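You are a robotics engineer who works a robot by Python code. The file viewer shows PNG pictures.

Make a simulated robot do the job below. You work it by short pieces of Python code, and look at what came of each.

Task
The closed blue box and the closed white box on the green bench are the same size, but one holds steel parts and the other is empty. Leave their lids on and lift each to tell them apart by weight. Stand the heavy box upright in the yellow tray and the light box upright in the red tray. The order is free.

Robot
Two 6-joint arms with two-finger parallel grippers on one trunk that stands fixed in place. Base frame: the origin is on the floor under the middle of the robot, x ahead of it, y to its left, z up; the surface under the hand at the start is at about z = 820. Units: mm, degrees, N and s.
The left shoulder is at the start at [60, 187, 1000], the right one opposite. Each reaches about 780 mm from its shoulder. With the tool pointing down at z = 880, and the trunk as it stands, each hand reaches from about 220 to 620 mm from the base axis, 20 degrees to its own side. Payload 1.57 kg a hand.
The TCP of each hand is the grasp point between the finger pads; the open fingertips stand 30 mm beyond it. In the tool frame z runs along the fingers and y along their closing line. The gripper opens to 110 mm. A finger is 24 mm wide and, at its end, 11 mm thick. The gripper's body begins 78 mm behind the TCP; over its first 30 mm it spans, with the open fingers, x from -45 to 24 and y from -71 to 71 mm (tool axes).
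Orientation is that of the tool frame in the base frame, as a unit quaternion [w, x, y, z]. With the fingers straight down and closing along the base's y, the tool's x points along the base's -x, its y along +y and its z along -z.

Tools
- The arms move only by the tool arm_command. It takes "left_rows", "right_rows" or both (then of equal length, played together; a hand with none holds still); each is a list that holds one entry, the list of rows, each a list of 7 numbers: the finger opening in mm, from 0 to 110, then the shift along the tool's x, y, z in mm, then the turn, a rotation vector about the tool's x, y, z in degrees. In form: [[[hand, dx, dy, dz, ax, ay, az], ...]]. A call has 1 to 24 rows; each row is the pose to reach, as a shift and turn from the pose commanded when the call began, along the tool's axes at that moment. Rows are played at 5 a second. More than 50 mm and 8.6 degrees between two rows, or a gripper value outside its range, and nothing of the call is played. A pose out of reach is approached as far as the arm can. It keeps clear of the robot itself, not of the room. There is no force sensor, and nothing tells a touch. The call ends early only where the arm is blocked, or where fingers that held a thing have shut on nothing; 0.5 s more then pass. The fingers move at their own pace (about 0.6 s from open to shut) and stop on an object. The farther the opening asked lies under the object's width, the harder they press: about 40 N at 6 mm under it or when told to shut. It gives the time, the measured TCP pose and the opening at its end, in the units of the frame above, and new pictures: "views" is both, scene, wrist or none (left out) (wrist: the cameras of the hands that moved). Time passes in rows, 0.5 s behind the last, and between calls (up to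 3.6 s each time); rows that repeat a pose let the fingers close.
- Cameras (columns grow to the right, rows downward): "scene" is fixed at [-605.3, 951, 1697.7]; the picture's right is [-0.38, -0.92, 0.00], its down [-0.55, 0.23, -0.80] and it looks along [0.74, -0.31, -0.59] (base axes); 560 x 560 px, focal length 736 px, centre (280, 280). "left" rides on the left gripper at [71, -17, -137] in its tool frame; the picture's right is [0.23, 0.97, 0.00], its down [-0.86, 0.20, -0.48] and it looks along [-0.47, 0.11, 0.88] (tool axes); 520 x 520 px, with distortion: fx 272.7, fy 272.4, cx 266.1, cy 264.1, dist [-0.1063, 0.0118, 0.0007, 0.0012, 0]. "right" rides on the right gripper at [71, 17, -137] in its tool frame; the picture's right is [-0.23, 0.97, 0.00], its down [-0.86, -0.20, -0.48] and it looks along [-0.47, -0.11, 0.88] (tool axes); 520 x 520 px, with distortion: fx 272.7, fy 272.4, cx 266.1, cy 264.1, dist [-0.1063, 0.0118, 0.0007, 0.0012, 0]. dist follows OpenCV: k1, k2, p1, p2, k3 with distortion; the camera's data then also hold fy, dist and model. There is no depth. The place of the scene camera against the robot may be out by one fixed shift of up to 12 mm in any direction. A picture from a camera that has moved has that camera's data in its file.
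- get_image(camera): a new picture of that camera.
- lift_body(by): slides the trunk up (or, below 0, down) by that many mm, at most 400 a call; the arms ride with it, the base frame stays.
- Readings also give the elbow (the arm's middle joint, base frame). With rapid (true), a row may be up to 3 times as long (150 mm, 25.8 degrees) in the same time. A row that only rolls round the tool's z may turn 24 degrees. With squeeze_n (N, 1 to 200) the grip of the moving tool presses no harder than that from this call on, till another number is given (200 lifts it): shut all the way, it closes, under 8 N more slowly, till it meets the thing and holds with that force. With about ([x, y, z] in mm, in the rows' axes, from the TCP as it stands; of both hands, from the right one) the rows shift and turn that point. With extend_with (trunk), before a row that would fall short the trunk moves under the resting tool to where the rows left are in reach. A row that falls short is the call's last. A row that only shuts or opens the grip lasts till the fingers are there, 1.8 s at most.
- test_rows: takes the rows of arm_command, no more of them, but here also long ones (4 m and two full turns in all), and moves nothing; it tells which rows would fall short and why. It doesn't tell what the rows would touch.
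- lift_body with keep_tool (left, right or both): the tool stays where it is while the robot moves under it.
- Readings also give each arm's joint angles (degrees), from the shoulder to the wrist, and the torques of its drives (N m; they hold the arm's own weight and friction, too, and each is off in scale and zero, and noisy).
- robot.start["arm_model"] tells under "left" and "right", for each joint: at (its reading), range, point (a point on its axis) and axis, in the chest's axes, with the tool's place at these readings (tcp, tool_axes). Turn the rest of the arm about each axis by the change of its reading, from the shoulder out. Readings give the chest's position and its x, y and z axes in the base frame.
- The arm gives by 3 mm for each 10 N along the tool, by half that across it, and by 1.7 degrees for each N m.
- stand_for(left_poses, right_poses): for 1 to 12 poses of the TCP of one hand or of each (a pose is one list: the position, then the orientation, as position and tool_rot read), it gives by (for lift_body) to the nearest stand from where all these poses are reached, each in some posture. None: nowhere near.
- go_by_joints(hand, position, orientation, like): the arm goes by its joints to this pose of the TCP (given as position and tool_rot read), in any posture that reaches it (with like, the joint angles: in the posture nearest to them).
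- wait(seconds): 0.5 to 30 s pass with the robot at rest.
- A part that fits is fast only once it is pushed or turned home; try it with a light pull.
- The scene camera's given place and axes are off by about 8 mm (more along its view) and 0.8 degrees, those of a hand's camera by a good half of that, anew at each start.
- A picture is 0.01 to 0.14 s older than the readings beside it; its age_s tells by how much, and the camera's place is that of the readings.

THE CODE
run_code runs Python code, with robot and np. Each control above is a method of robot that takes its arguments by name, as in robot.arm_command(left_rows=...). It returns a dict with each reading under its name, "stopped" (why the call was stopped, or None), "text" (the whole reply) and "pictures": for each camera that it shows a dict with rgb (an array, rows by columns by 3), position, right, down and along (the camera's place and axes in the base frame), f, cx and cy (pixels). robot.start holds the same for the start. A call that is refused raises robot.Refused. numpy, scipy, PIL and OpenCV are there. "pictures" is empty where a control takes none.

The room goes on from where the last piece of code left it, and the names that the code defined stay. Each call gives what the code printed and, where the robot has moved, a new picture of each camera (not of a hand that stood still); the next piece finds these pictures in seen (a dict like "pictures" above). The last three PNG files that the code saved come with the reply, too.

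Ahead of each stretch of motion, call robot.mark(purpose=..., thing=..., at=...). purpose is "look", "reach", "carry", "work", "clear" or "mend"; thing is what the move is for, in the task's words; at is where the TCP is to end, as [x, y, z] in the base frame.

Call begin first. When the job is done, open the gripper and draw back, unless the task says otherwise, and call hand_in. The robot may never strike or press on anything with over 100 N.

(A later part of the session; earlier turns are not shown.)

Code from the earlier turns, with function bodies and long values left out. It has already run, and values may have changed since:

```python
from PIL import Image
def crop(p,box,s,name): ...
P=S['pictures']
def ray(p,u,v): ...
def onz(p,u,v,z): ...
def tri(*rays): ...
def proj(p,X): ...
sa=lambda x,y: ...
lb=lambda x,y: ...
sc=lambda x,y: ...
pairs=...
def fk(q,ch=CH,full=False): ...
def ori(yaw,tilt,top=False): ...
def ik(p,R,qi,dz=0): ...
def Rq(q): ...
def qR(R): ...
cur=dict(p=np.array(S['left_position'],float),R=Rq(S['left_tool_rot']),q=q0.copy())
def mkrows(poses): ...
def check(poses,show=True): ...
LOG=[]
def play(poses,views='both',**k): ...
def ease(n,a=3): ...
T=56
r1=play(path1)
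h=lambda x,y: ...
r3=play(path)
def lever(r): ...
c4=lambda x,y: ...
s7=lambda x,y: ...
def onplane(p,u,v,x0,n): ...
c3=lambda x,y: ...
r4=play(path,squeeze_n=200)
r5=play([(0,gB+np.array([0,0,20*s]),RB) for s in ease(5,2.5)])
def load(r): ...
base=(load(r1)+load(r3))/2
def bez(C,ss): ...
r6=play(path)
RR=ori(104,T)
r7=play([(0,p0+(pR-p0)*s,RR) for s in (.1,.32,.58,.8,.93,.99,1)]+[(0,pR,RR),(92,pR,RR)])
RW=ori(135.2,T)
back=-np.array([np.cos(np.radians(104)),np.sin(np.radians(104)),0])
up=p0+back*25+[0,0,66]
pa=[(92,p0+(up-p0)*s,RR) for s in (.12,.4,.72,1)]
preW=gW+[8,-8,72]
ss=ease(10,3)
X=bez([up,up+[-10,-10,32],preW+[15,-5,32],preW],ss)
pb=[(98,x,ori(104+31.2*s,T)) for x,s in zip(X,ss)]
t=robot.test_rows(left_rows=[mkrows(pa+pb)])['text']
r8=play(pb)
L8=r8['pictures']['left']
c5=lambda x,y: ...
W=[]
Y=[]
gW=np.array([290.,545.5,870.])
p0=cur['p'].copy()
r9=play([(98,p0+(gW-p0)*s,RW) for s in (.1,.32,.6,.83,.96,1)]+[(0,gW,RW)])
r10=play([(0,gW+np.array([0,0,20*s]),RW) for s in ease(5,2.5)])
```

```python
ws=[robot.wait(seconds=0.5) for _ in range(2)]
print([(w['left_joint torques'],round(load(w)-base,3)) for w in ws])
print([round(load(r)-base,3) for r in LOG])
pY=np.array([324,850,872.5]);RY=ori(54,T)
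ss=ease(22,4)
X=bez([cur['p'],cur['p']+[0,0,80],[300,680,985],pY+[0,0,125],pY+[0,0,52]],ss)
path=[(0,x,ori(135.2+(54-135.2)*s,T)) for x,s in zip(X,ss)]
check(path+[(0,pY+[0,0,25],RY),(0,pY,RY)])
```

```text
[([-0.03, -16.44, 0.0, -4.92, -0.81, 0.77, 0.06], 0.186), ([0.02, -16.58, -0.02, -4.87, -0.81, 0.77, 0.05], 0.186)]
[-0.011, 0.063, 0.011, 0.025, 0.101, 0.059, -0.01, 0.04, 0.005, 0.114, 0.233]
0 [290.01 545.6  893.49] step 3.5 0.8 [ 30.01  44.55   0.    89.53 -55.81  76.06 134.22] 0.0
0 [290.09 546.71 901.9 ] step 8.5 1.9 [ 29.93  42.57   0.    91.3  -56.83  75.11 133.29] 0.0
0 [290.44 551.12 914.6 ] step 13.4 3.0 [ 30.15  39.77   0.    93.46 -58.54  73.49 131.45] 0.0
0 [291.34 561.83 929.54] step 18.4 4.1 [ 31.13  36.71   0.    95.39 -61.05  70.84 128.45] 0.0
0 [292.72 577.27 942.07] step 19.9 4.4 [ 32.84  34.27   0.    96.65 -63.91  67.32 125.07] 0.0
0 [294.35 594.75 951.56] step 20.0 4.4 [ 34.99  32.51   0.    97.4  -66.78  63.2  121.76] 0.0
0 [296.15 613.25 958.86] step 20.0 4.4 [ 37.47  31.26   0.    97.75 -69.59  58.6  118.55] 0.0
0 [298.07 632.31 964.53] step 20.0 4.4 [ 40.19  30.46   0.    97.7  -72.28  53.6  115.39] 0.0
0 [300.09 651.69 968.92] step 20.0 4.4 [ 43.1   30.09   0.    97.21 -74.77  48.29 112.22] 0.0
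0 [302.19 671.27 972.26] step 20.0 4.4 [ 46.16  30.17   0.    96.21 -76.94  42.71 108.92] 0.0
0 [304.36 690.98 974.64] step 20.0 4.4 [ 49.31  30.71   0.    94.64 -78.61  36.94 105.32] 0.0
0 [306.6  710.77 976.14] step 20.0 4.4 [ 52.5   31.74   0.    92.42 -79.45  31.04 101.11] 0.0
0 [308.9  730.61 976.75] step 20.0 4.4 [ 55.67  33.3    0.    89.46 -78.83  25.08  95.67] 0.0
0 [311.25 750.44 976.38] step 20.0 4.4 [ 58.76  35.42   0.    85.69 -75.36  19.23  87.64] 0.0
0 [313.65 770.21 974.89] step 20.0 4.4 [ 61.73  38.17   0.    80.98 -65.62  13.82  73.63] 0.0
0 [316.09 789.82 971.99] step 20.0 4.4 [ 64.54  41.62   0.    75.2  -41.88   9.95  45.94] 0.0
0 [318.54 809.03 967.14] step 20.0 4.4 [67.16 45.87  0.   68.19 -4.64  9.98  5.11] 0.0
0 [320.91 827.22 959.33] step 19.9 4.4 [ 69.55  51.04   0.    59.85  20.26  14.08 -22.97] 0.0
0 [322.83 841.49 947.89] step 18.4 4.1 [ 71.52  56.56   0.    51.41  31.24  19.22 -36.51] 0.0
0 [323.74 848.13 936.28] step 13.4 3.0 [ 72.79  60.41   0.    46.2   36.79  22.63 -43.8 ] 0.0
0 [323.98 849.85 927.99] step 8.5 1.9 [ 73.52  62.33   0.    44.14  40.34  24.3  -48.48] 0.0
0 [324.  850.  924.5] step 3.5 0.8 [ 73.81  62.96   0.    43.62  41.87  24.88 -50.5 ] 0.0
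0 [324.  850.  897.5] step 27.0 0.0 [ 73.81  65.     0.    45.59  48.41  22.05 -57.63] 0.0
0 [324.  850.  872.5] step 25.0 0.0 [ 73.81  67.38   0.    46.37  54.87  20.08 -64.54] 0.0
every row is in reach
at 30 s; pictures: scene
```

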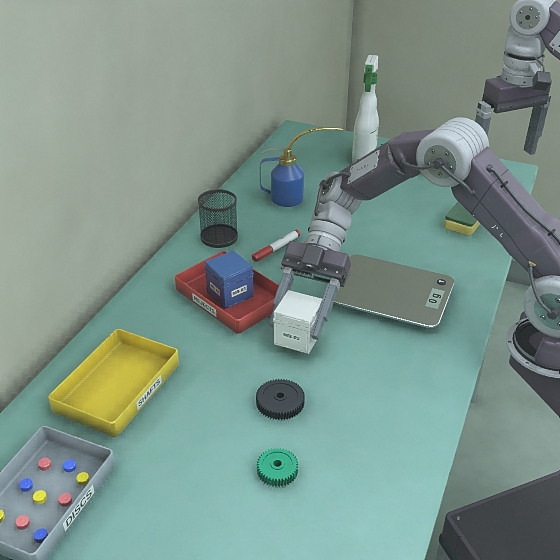

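```python
def feat(r):
    q=np.array(r['left_joint angles']);J=lever(r)
    return [np.sin(np.radians(q[1]+6.6)),np.sin(np.radians(q[1]+q[3]-7.6)),1],J[1],r['left_joint torques'][1]-base*J[1]
E=[r1,r3,r7,LOG[7],r8,r4]
co=np.linalg.lstsq(np.array([feat(r)[0] for r in E]),np.array([feat(r)[2] for r in E]),rcond=None)[0]
kg=lambda r:round((feat(r)[2]-co@feat(r)[0])/feat(r)[1],2)
print('empty',[kg(r) for r in E],'blue',[kg(r) for r in (r5,r6)],'white',[kg(r) for r in [r10]+ws])
ss=ease(24,4);sp=ss+0.19*np.sin(np.pi*ss**1.25)
X=bez([cur['p'],cur['p']+[0,0,80],[300,680,1000],pY+[0,5,170],pY+[0,0,52]],sp)
path=[(0,x,ori(135.2+(54-135.2)*s,T)) for x,s in zip(X,ss)]
check(path)
```

```text
empty [np.float64(-0.03), np.float64(0.0), np.float64(-0.06), np.float64(0.06), np.float64(0.0), np.float64(0.03)] blue [np.float64(0.25), np.float64(0.24)] white [np.float64(0.49), np.float64(0.24), np.float64(0.28)]
0 [290.01 545.63 893.99] step 4.0 0.7 [ 30.03  44.54   0.    89.43 -55.75  76.17 134.14] 0.0
0 [290.13 547.22 904.32] step 10.4 1.7 [ 30.01  42.48   0.    90.82 -56.6   75.53 132.87] 0.0
0 [290.67 553.88 920.44] step 17.5 2.7 [ 30.51  39.68   0.    92.04 -58.06  74.41 130.18] 0.0
0 [292.04 569.8  939.53] step 24.9 3.7 [ 32.07  36.98   0.    92.17 -60.19  72.3  125.75] 0.0
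0 [294.07 592.11 955.79] step 27.7 4.0 [ 34.45  35.31   0.    91.1  -62.4   69.21 120.64] 0.0
0 [296.47 616.99 968.52] step 28.1 4.0 [ 37.22  34.57   0.    89.22 -64.27  65.44 115.42] 0.0
0 [299.11 643.06 978.57] step 28.1 4.0 [ 40.18  34.57   0.    86.71 -65.62  61.2  110.12] 0.0
0 [301.89 669.51 986.38] step 27.7 4.0 [ 43.21  35.19   0.    83.66 -66.32  56.64 104.65] 0.0
0 [304.76 695.78 992.18] step 27.1 4.0 [ 46.24  36.38   0.    80.12 -66.22  51.9   98.92] 0.0
0 [307.64 721.4  996.01] step 26.1 4.0 [ 49.2   38.06   0.    76.14 -65.21  47.12  92.78] 0.0
0 [310.5  745.93 997.82] step 24.8 4.0 [ 52.04  40.18   0.    71.79 -63.11  42.43  86.06] 0.0
0 [313.25 768.95 997.48] step 23.2 4.0 [ 54.74  42.69   0.    67.19 -59.78  37.94  78.58] 0.0
0 [315.85 789.98 994.81] step 21.4 4.0 [ 57.28  45.49   0.    62.49 -55.09  33.76  70.19] 0.0
0 [318.19 808.46 989.65] step 19.3 4.0 [ 59.63  48.44   0.    57.98 -48.99  29.94  60.81] 0.0
0 [320.19 823.69 982.  ] step 17.2 4.0 [ 61.79  51.31   0.    54.11 -41.57  26.43  50.5 ] 0.0
0 [321.72 835.04 972.4 ] step 14.9 4.0 [ 63.76  53.79   0.    51.39 -32.9   23.14  39.23] 0.0
0 [322.76 842.44 962.07] step 12.8 4.0 [ 65.58  55.66   0.    49.98 -22.49  20.11  26.38] 0.0
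0 [323.38 846.67 952.28] step 10.7 4.0 [67.28 57.04  0.   49.44 -9.39 17.79 10.88] 0.0
0 [323.73 848.81 943.75] step 8.8 4.0 [68.91 58.19  0.   49.05  6.18 16.87 -7.13] 0.0
0 [323.9  849.76 936.62] step 7.2 4.0 [ 70.49  59.37   0.    48.27  21.43  17.76 -24.83] 0.0
0 [323.97 850.07 931.08] step 5.6 3.7 [ 71.92  60.65   0.    46.89  32.46  20.06 -38.12] 0.0
0 [323.99 850.08 927.49] step 3.6 2.7 [ 72.93  61.78   0.    45.39  38.21  22.42 -45.47] 0.0
0 [324.   850.03 925.36] step 2.1 1.7 [ 73.55  62.6    0.    44.18  40.93  24.13 -49.17] 0.0
0 [324.  850.  924.5] step 0.9 0.7 [ 73.81  62.96   0.    43.62  41.87  24.88 -50.5 ] 0.0
every row is in reach
at 30 s; pictures: scene
```

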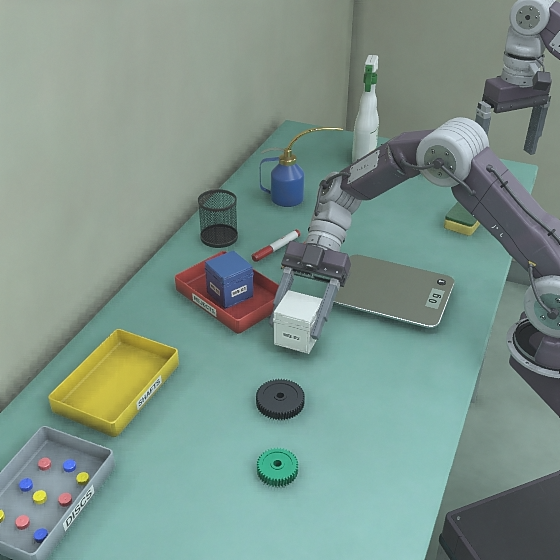

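```python
robot.mark(purpose='carry',thing='white box (heavy) to the yellow tray',at=pY.tolist())
r11=play(path)
print('kg',load(r11)-base,kg(r11))
crop(r11['pictures']['scene'],(30,280,230,450),5,'a.png')
```

```text
t: 35.2
left_position: [325.3, 851.7, 924.5]
left_tool_rot: [0.418, -0.4, 0.787, 0.213]
left_gripper_width: 66.5
left_joint angles: [73.6, 62.2, 0.0, 44.4, 41.8, 24.6, -50.4]
left_joint torques: [-0.01, -22.38, -0.03, -8.28, 0.33, -0.7, 0.09]
left_elbow: [140.8, 445.3, 1100.8]
right_position: [399.3, 76.5, 1084.6]
right_tool_rot: [0.0, 0.0, 1.0, 0.0]
right_gripper_width: 110.0
right_joint angles: [-37.7, 42.1, 0.0, 22.1, 0.0, 115.7, 37.7]
right_joint torques: [0.08, -9.67, 0.13, -5.79, 0.04, -0.04, 0.0]
right_elbow: [231.8, -54.0, 1187.8]
left joints allow a turn about the tool's z of: [120.0, -220.0]
trunk travel left (down, up): [-528.0, 462.0]
chest position: [0.9, 1.8, 999.4]
chest axes: [[1.0, 0.0, -0.0009], [0.0, 1.0, -0.0029], [0.0009, 0.0029, 1.0]]
kg 0.16047821360343562 0.37
at 35 s; pictures: scene, left, a.png
```

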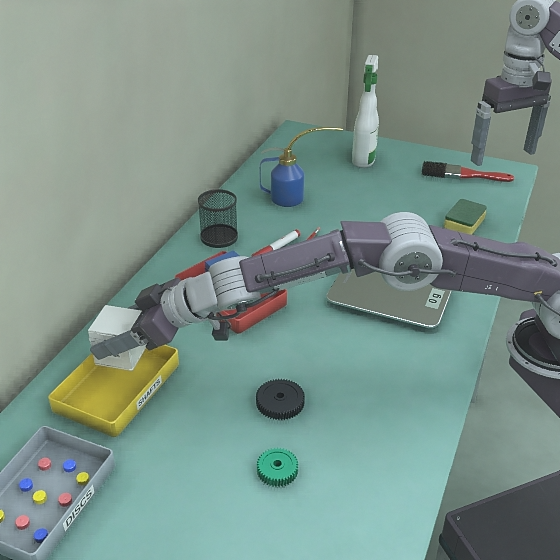

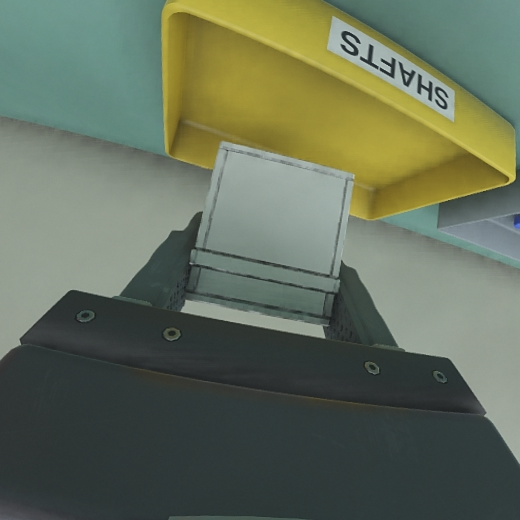

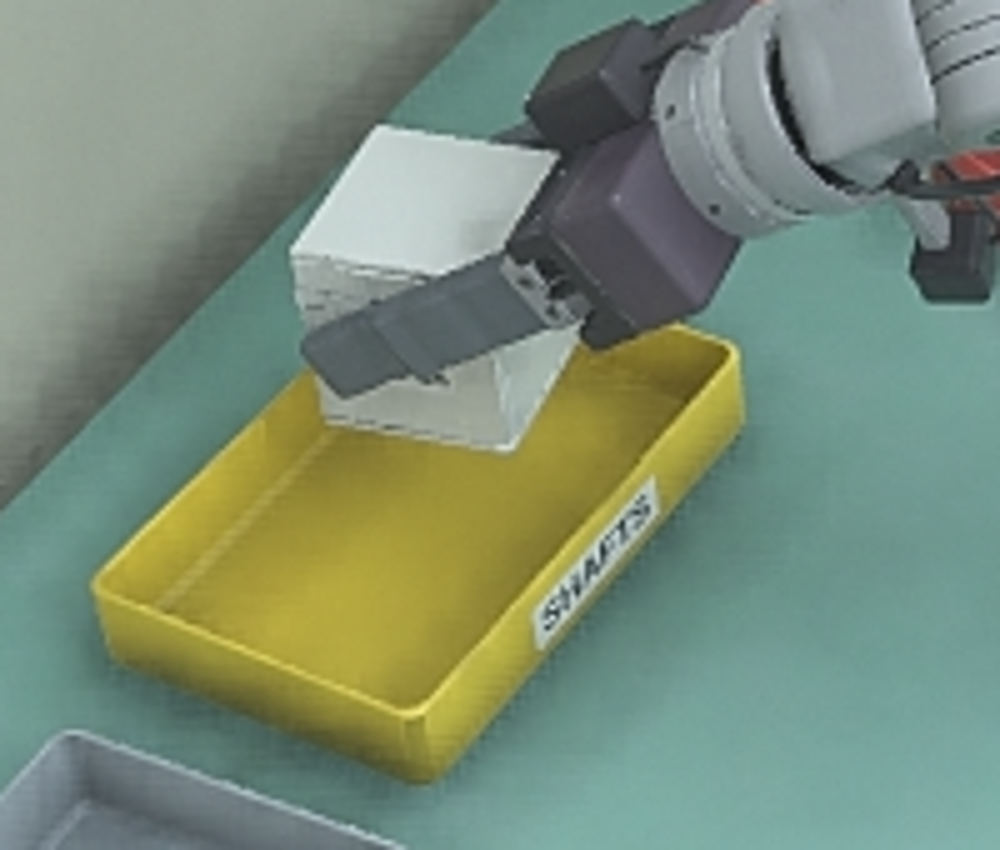

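```python
L11=r11['pictures']['left']
Y2=[]
for a,b,c in zip([(32,630),(310,354),(553,435),(294,735)],[(80,193),(3,140),(107,162),(150,208)],[(370,221),(165,155),(163,7),(516,181)]):
    x,e=tri(ray(P['scene'],*sc(*a)),ray(L8,*b),ray(L11,*c));Y2.append(x);print(x,e,onz(L11,*c,857.5))
cY=np.mean(Y2,0);u=np.array([.677,-.736,0]);v=np.array([.736,.677,0]);print(cY)
f=np.array([np.cos(np.radians(54)),np.sin(np.radians(54)),0]);l=np.cross([0,0,1],f);p=np.array(r11['left_position'])
for nm,a,b in [('box',31,34),('box',31,-34),('box',-37,34),('box',-37,-34),('tip',32,56),('tip',32,-56),('finger',-10,-61)]:
    x=p+a*f+b*l-cY;print(nm,round(x@u,1),round(x@v,1))
```

```text
[294.81 975.27 858.57] [2.8, 2.1, 0.8] [294.52 976.72 857.5 ]
[421.37 837.81 857.28] [3.0, 2.2, 0.9] [418.9  836.37 857.5 ]
[329.79 754.51 857.83] [2.1, 0.6, 1.8] [327.76 754.87 857.5 ]
[202.88 891.29 857.86] [1.9, 1.3, 0.7] [202.21 891.33 857.5 ]
[312.21 864.72 857.88]
box -21.0 24.5
box 45.7 37.9
box -7.6 -42.2
box 59.1 -28.7
tip -42.8 21.1
tip 67.0 43.3
finger 80.2 3.1
at 35 s; pictures: none, as the robot has not moved
```

```python
pY=np.array([321.5,852.5,872.5]);p0=cur['p'].copy()
robot.mark(purpose='carry',thing='white box (heavy) to the yellow tray',at=pY.tolist())
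r12=play([(0,p0+(pY-p0)*s,RY) for s in (.1,.32,.58,.8,.93,.99,1)]+[(0,pY,RY),(88,pY,RY)])
print('kg',load(r12)-base,kg(r12))
crop(r12['pictures']['scene'],(30,280,230,450),5,'a.png')
```

```text
t: 37.5
left_position: [323.1, 853.0, 873.3]
left_tool_rot: [0.417, -0.401, 0.787, 0.213]
left_gripper_width: 87.4
left_joint angles: [74.0, 67.1, 0.0, 46.0, 53.7, 20.5, -63.4]
left_joint torques: [0.05, -19.84, 0.01, -6.96, 0.2, -0.3, 0.09]
left_elbow: [137.2, 453.6, 1080.0]
right_position: [399.1, 76.2, 1084.6]
right_tool_rot: [0.0, 0.0, 1.0, 0.0]
right_gripper_width: 110.0
right_joint angles: [-37.7, 42.1, 0.0, 22.1, 0.0, 115.7, 37.7]
right_joint torques: [-0.09, -9.49, 0.16, -6.1, 0.02, -0.01, 0.02]
right_elbow: [231.8, -54.0, 1187.8]
left joints allow a turn about the tool's z of: [110.0, -240.0]
trunk travel left (down, up): [-528.0, 462.0]
chest position: [0.8, 1.4, 999.4]
chest axes: [[1.0, 0.0, -0.0008], [0.0, 1.0, -0.0024], [0.0008, 0.0024, 1.0]]
kg -0.053391185338299174 -0.03
at 37 s; pictures: scene, left, a.png
```

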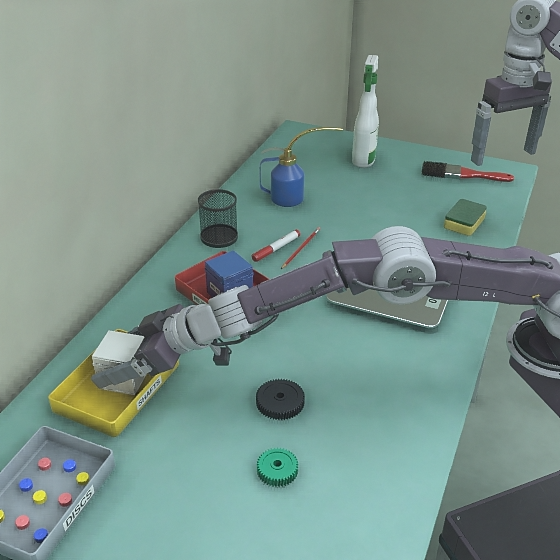

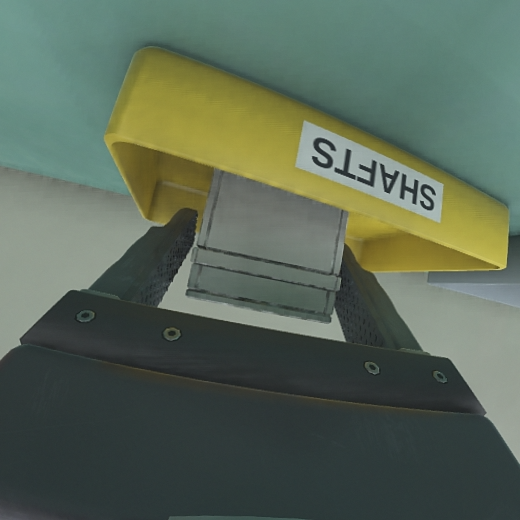

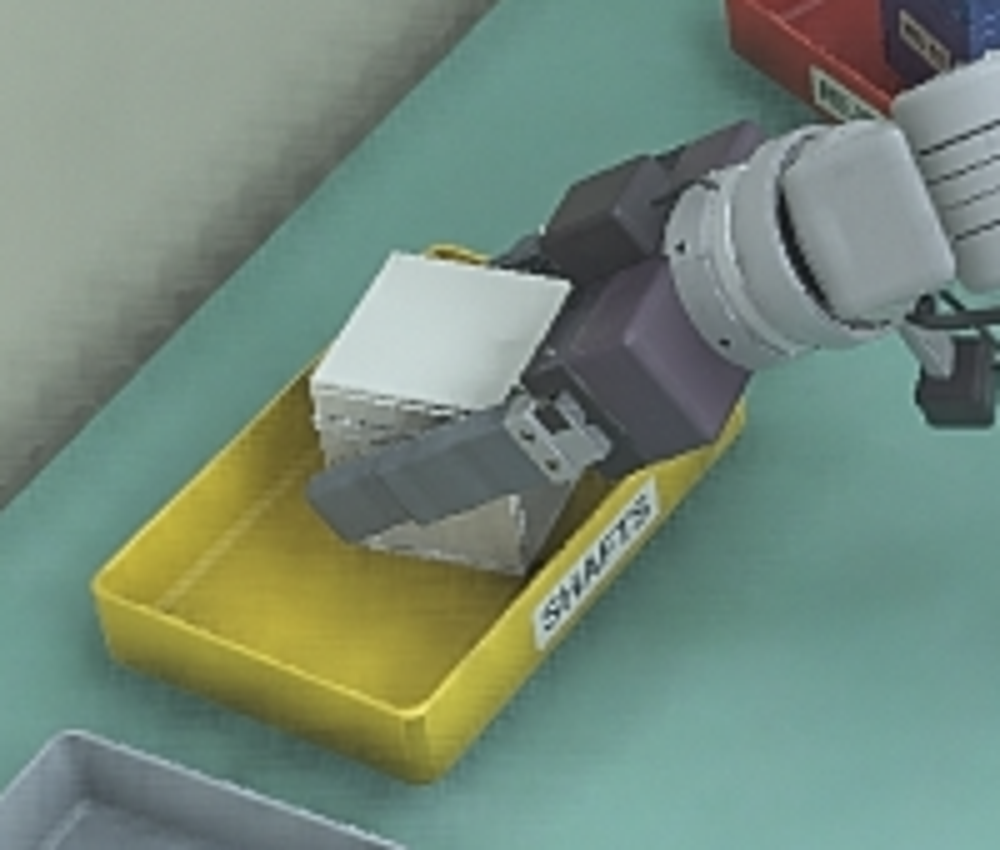

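```python
p0=cur['p'].copy();end=p0-85*f+[0,0,150]
ss=ease(8,2.5)
X=bez([p0,p0-15*f+[0,0,80],end],ss)
path=[(88 if i<4 else 110,x,RY) for i,x in enumerate(X)]
t=robot.test_rows(left_rows=[mkrows(path)])['text'];print(t);assert 'every row' in t
robot.mark(purpose='clear',thing='white box',at=end.tolist())
r13=play(path)
print('kg',load(r13)-base)
crop(r13['pictures']['scene'],(30,220,310,450),4,'a.png')
Image.fromarray(np.hstack([P['scene']['rgb'],r13['pictures']['scene']['rgb']])).save('b.png')
```

```text
every row is in reach
t: 39.9
left_position: [273.0, 783.6, 1022.5]
left_tool_rot: [0.418, -0.401, 0.787, 0.214]
left_gripper_width: 109.4
left_joint angles: [77.7, 35.4, 0.0, 74.0, 50.5, 25.4, -61.5]
left_joint torques: [-0.05, -15.81, 0.0, -7.12, 0.24, -0.29, 0.09]
left_elbow: [99.1, 375.0, 1211.1]
right_position: [398.8, 76.1, 1084.7]
right_tool_rot: [0.0, 0.0, 1.0, 0.0]
right_gripper_width: 110.0
right_joint angles: [-37.7, 42.1, 0.0, 22.0, 0.0, 115.8, 37.8]
right_joint torques: [0.1, -9.91, 0.19, -5.62, 0.03, -0.04, 0.0]
right_elbow: [231.8, -54.0, 1187.8]
left joints allow a turn about the tool's z of: [110.0, -230.0]
trunk travel left (down, up): [-528.0, 462.0]
chest position: [1.6, 0.9, 999.5]
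chest axes: [[1.0, 0.0, -0.0006], [0.0, 1.0, -0.0021], [0.0006, 0.0021, 1.0]]
kg -0.07499407450270124
at 40 s; pictures: scene, left, a.png, b.png
```

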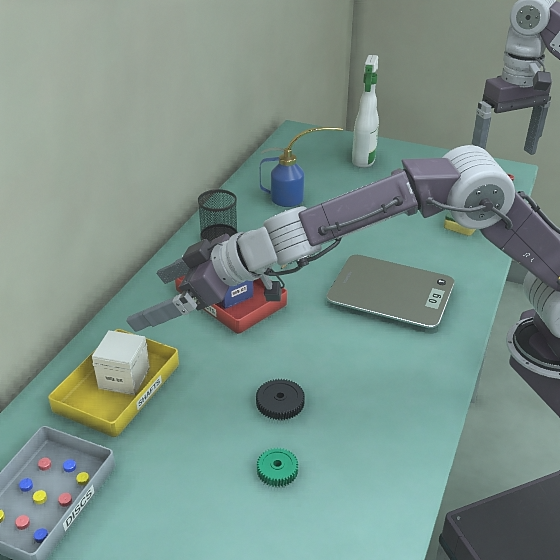

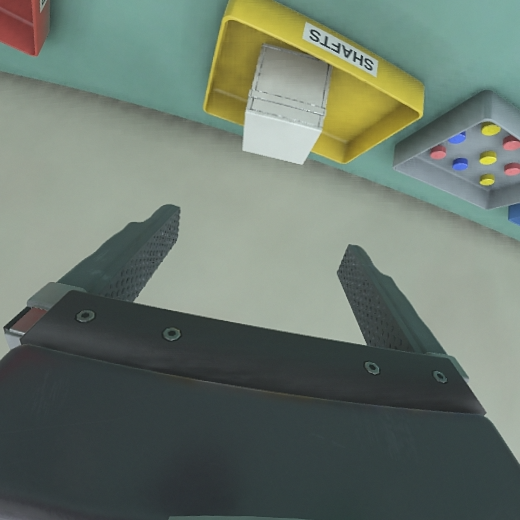

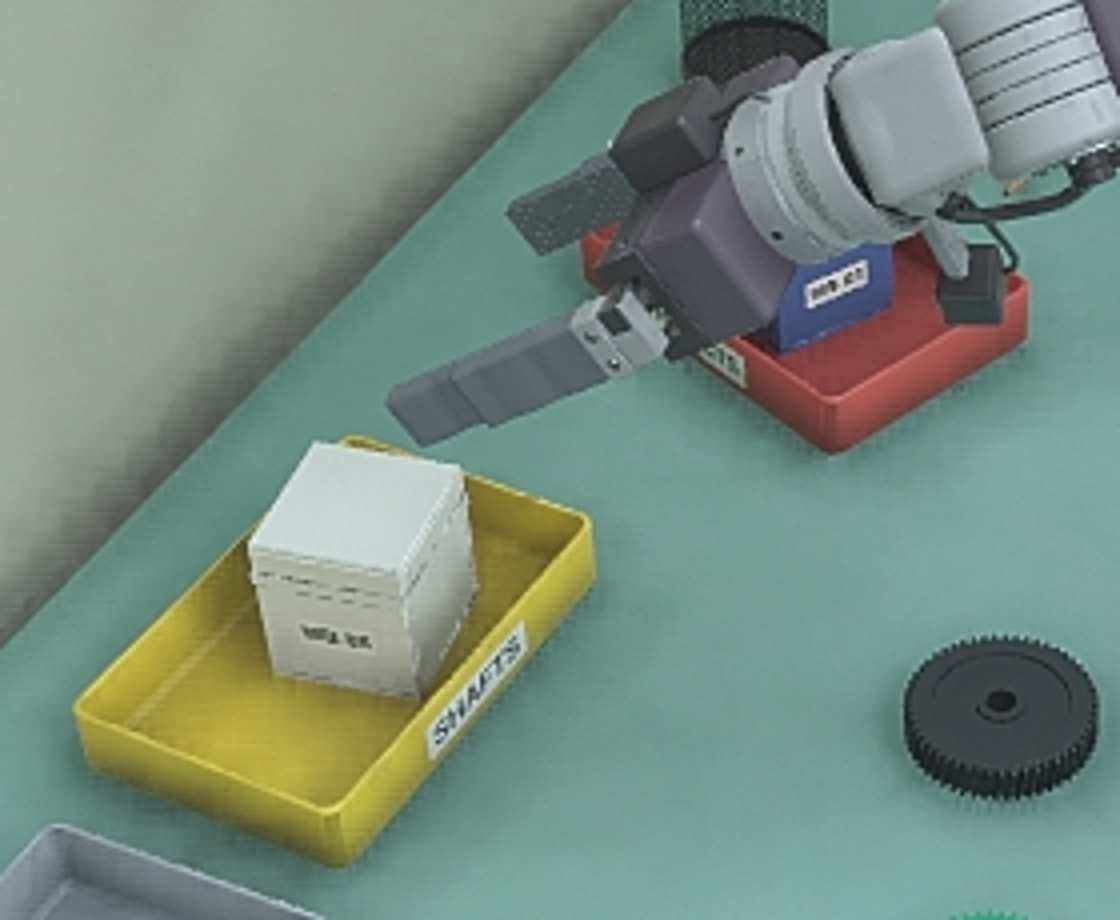

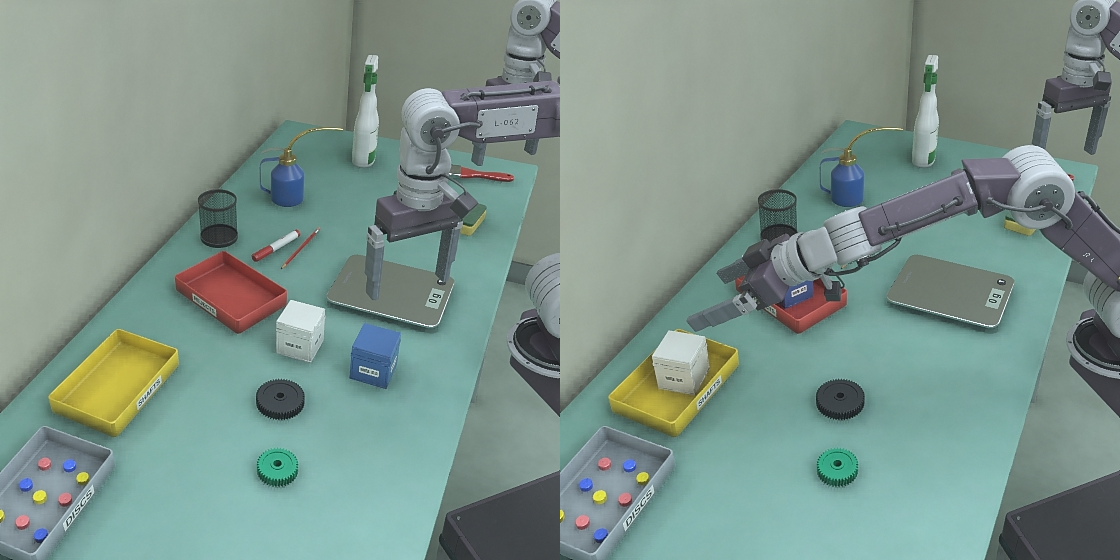

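Request:
hand_in()

```text
Handed in.
```

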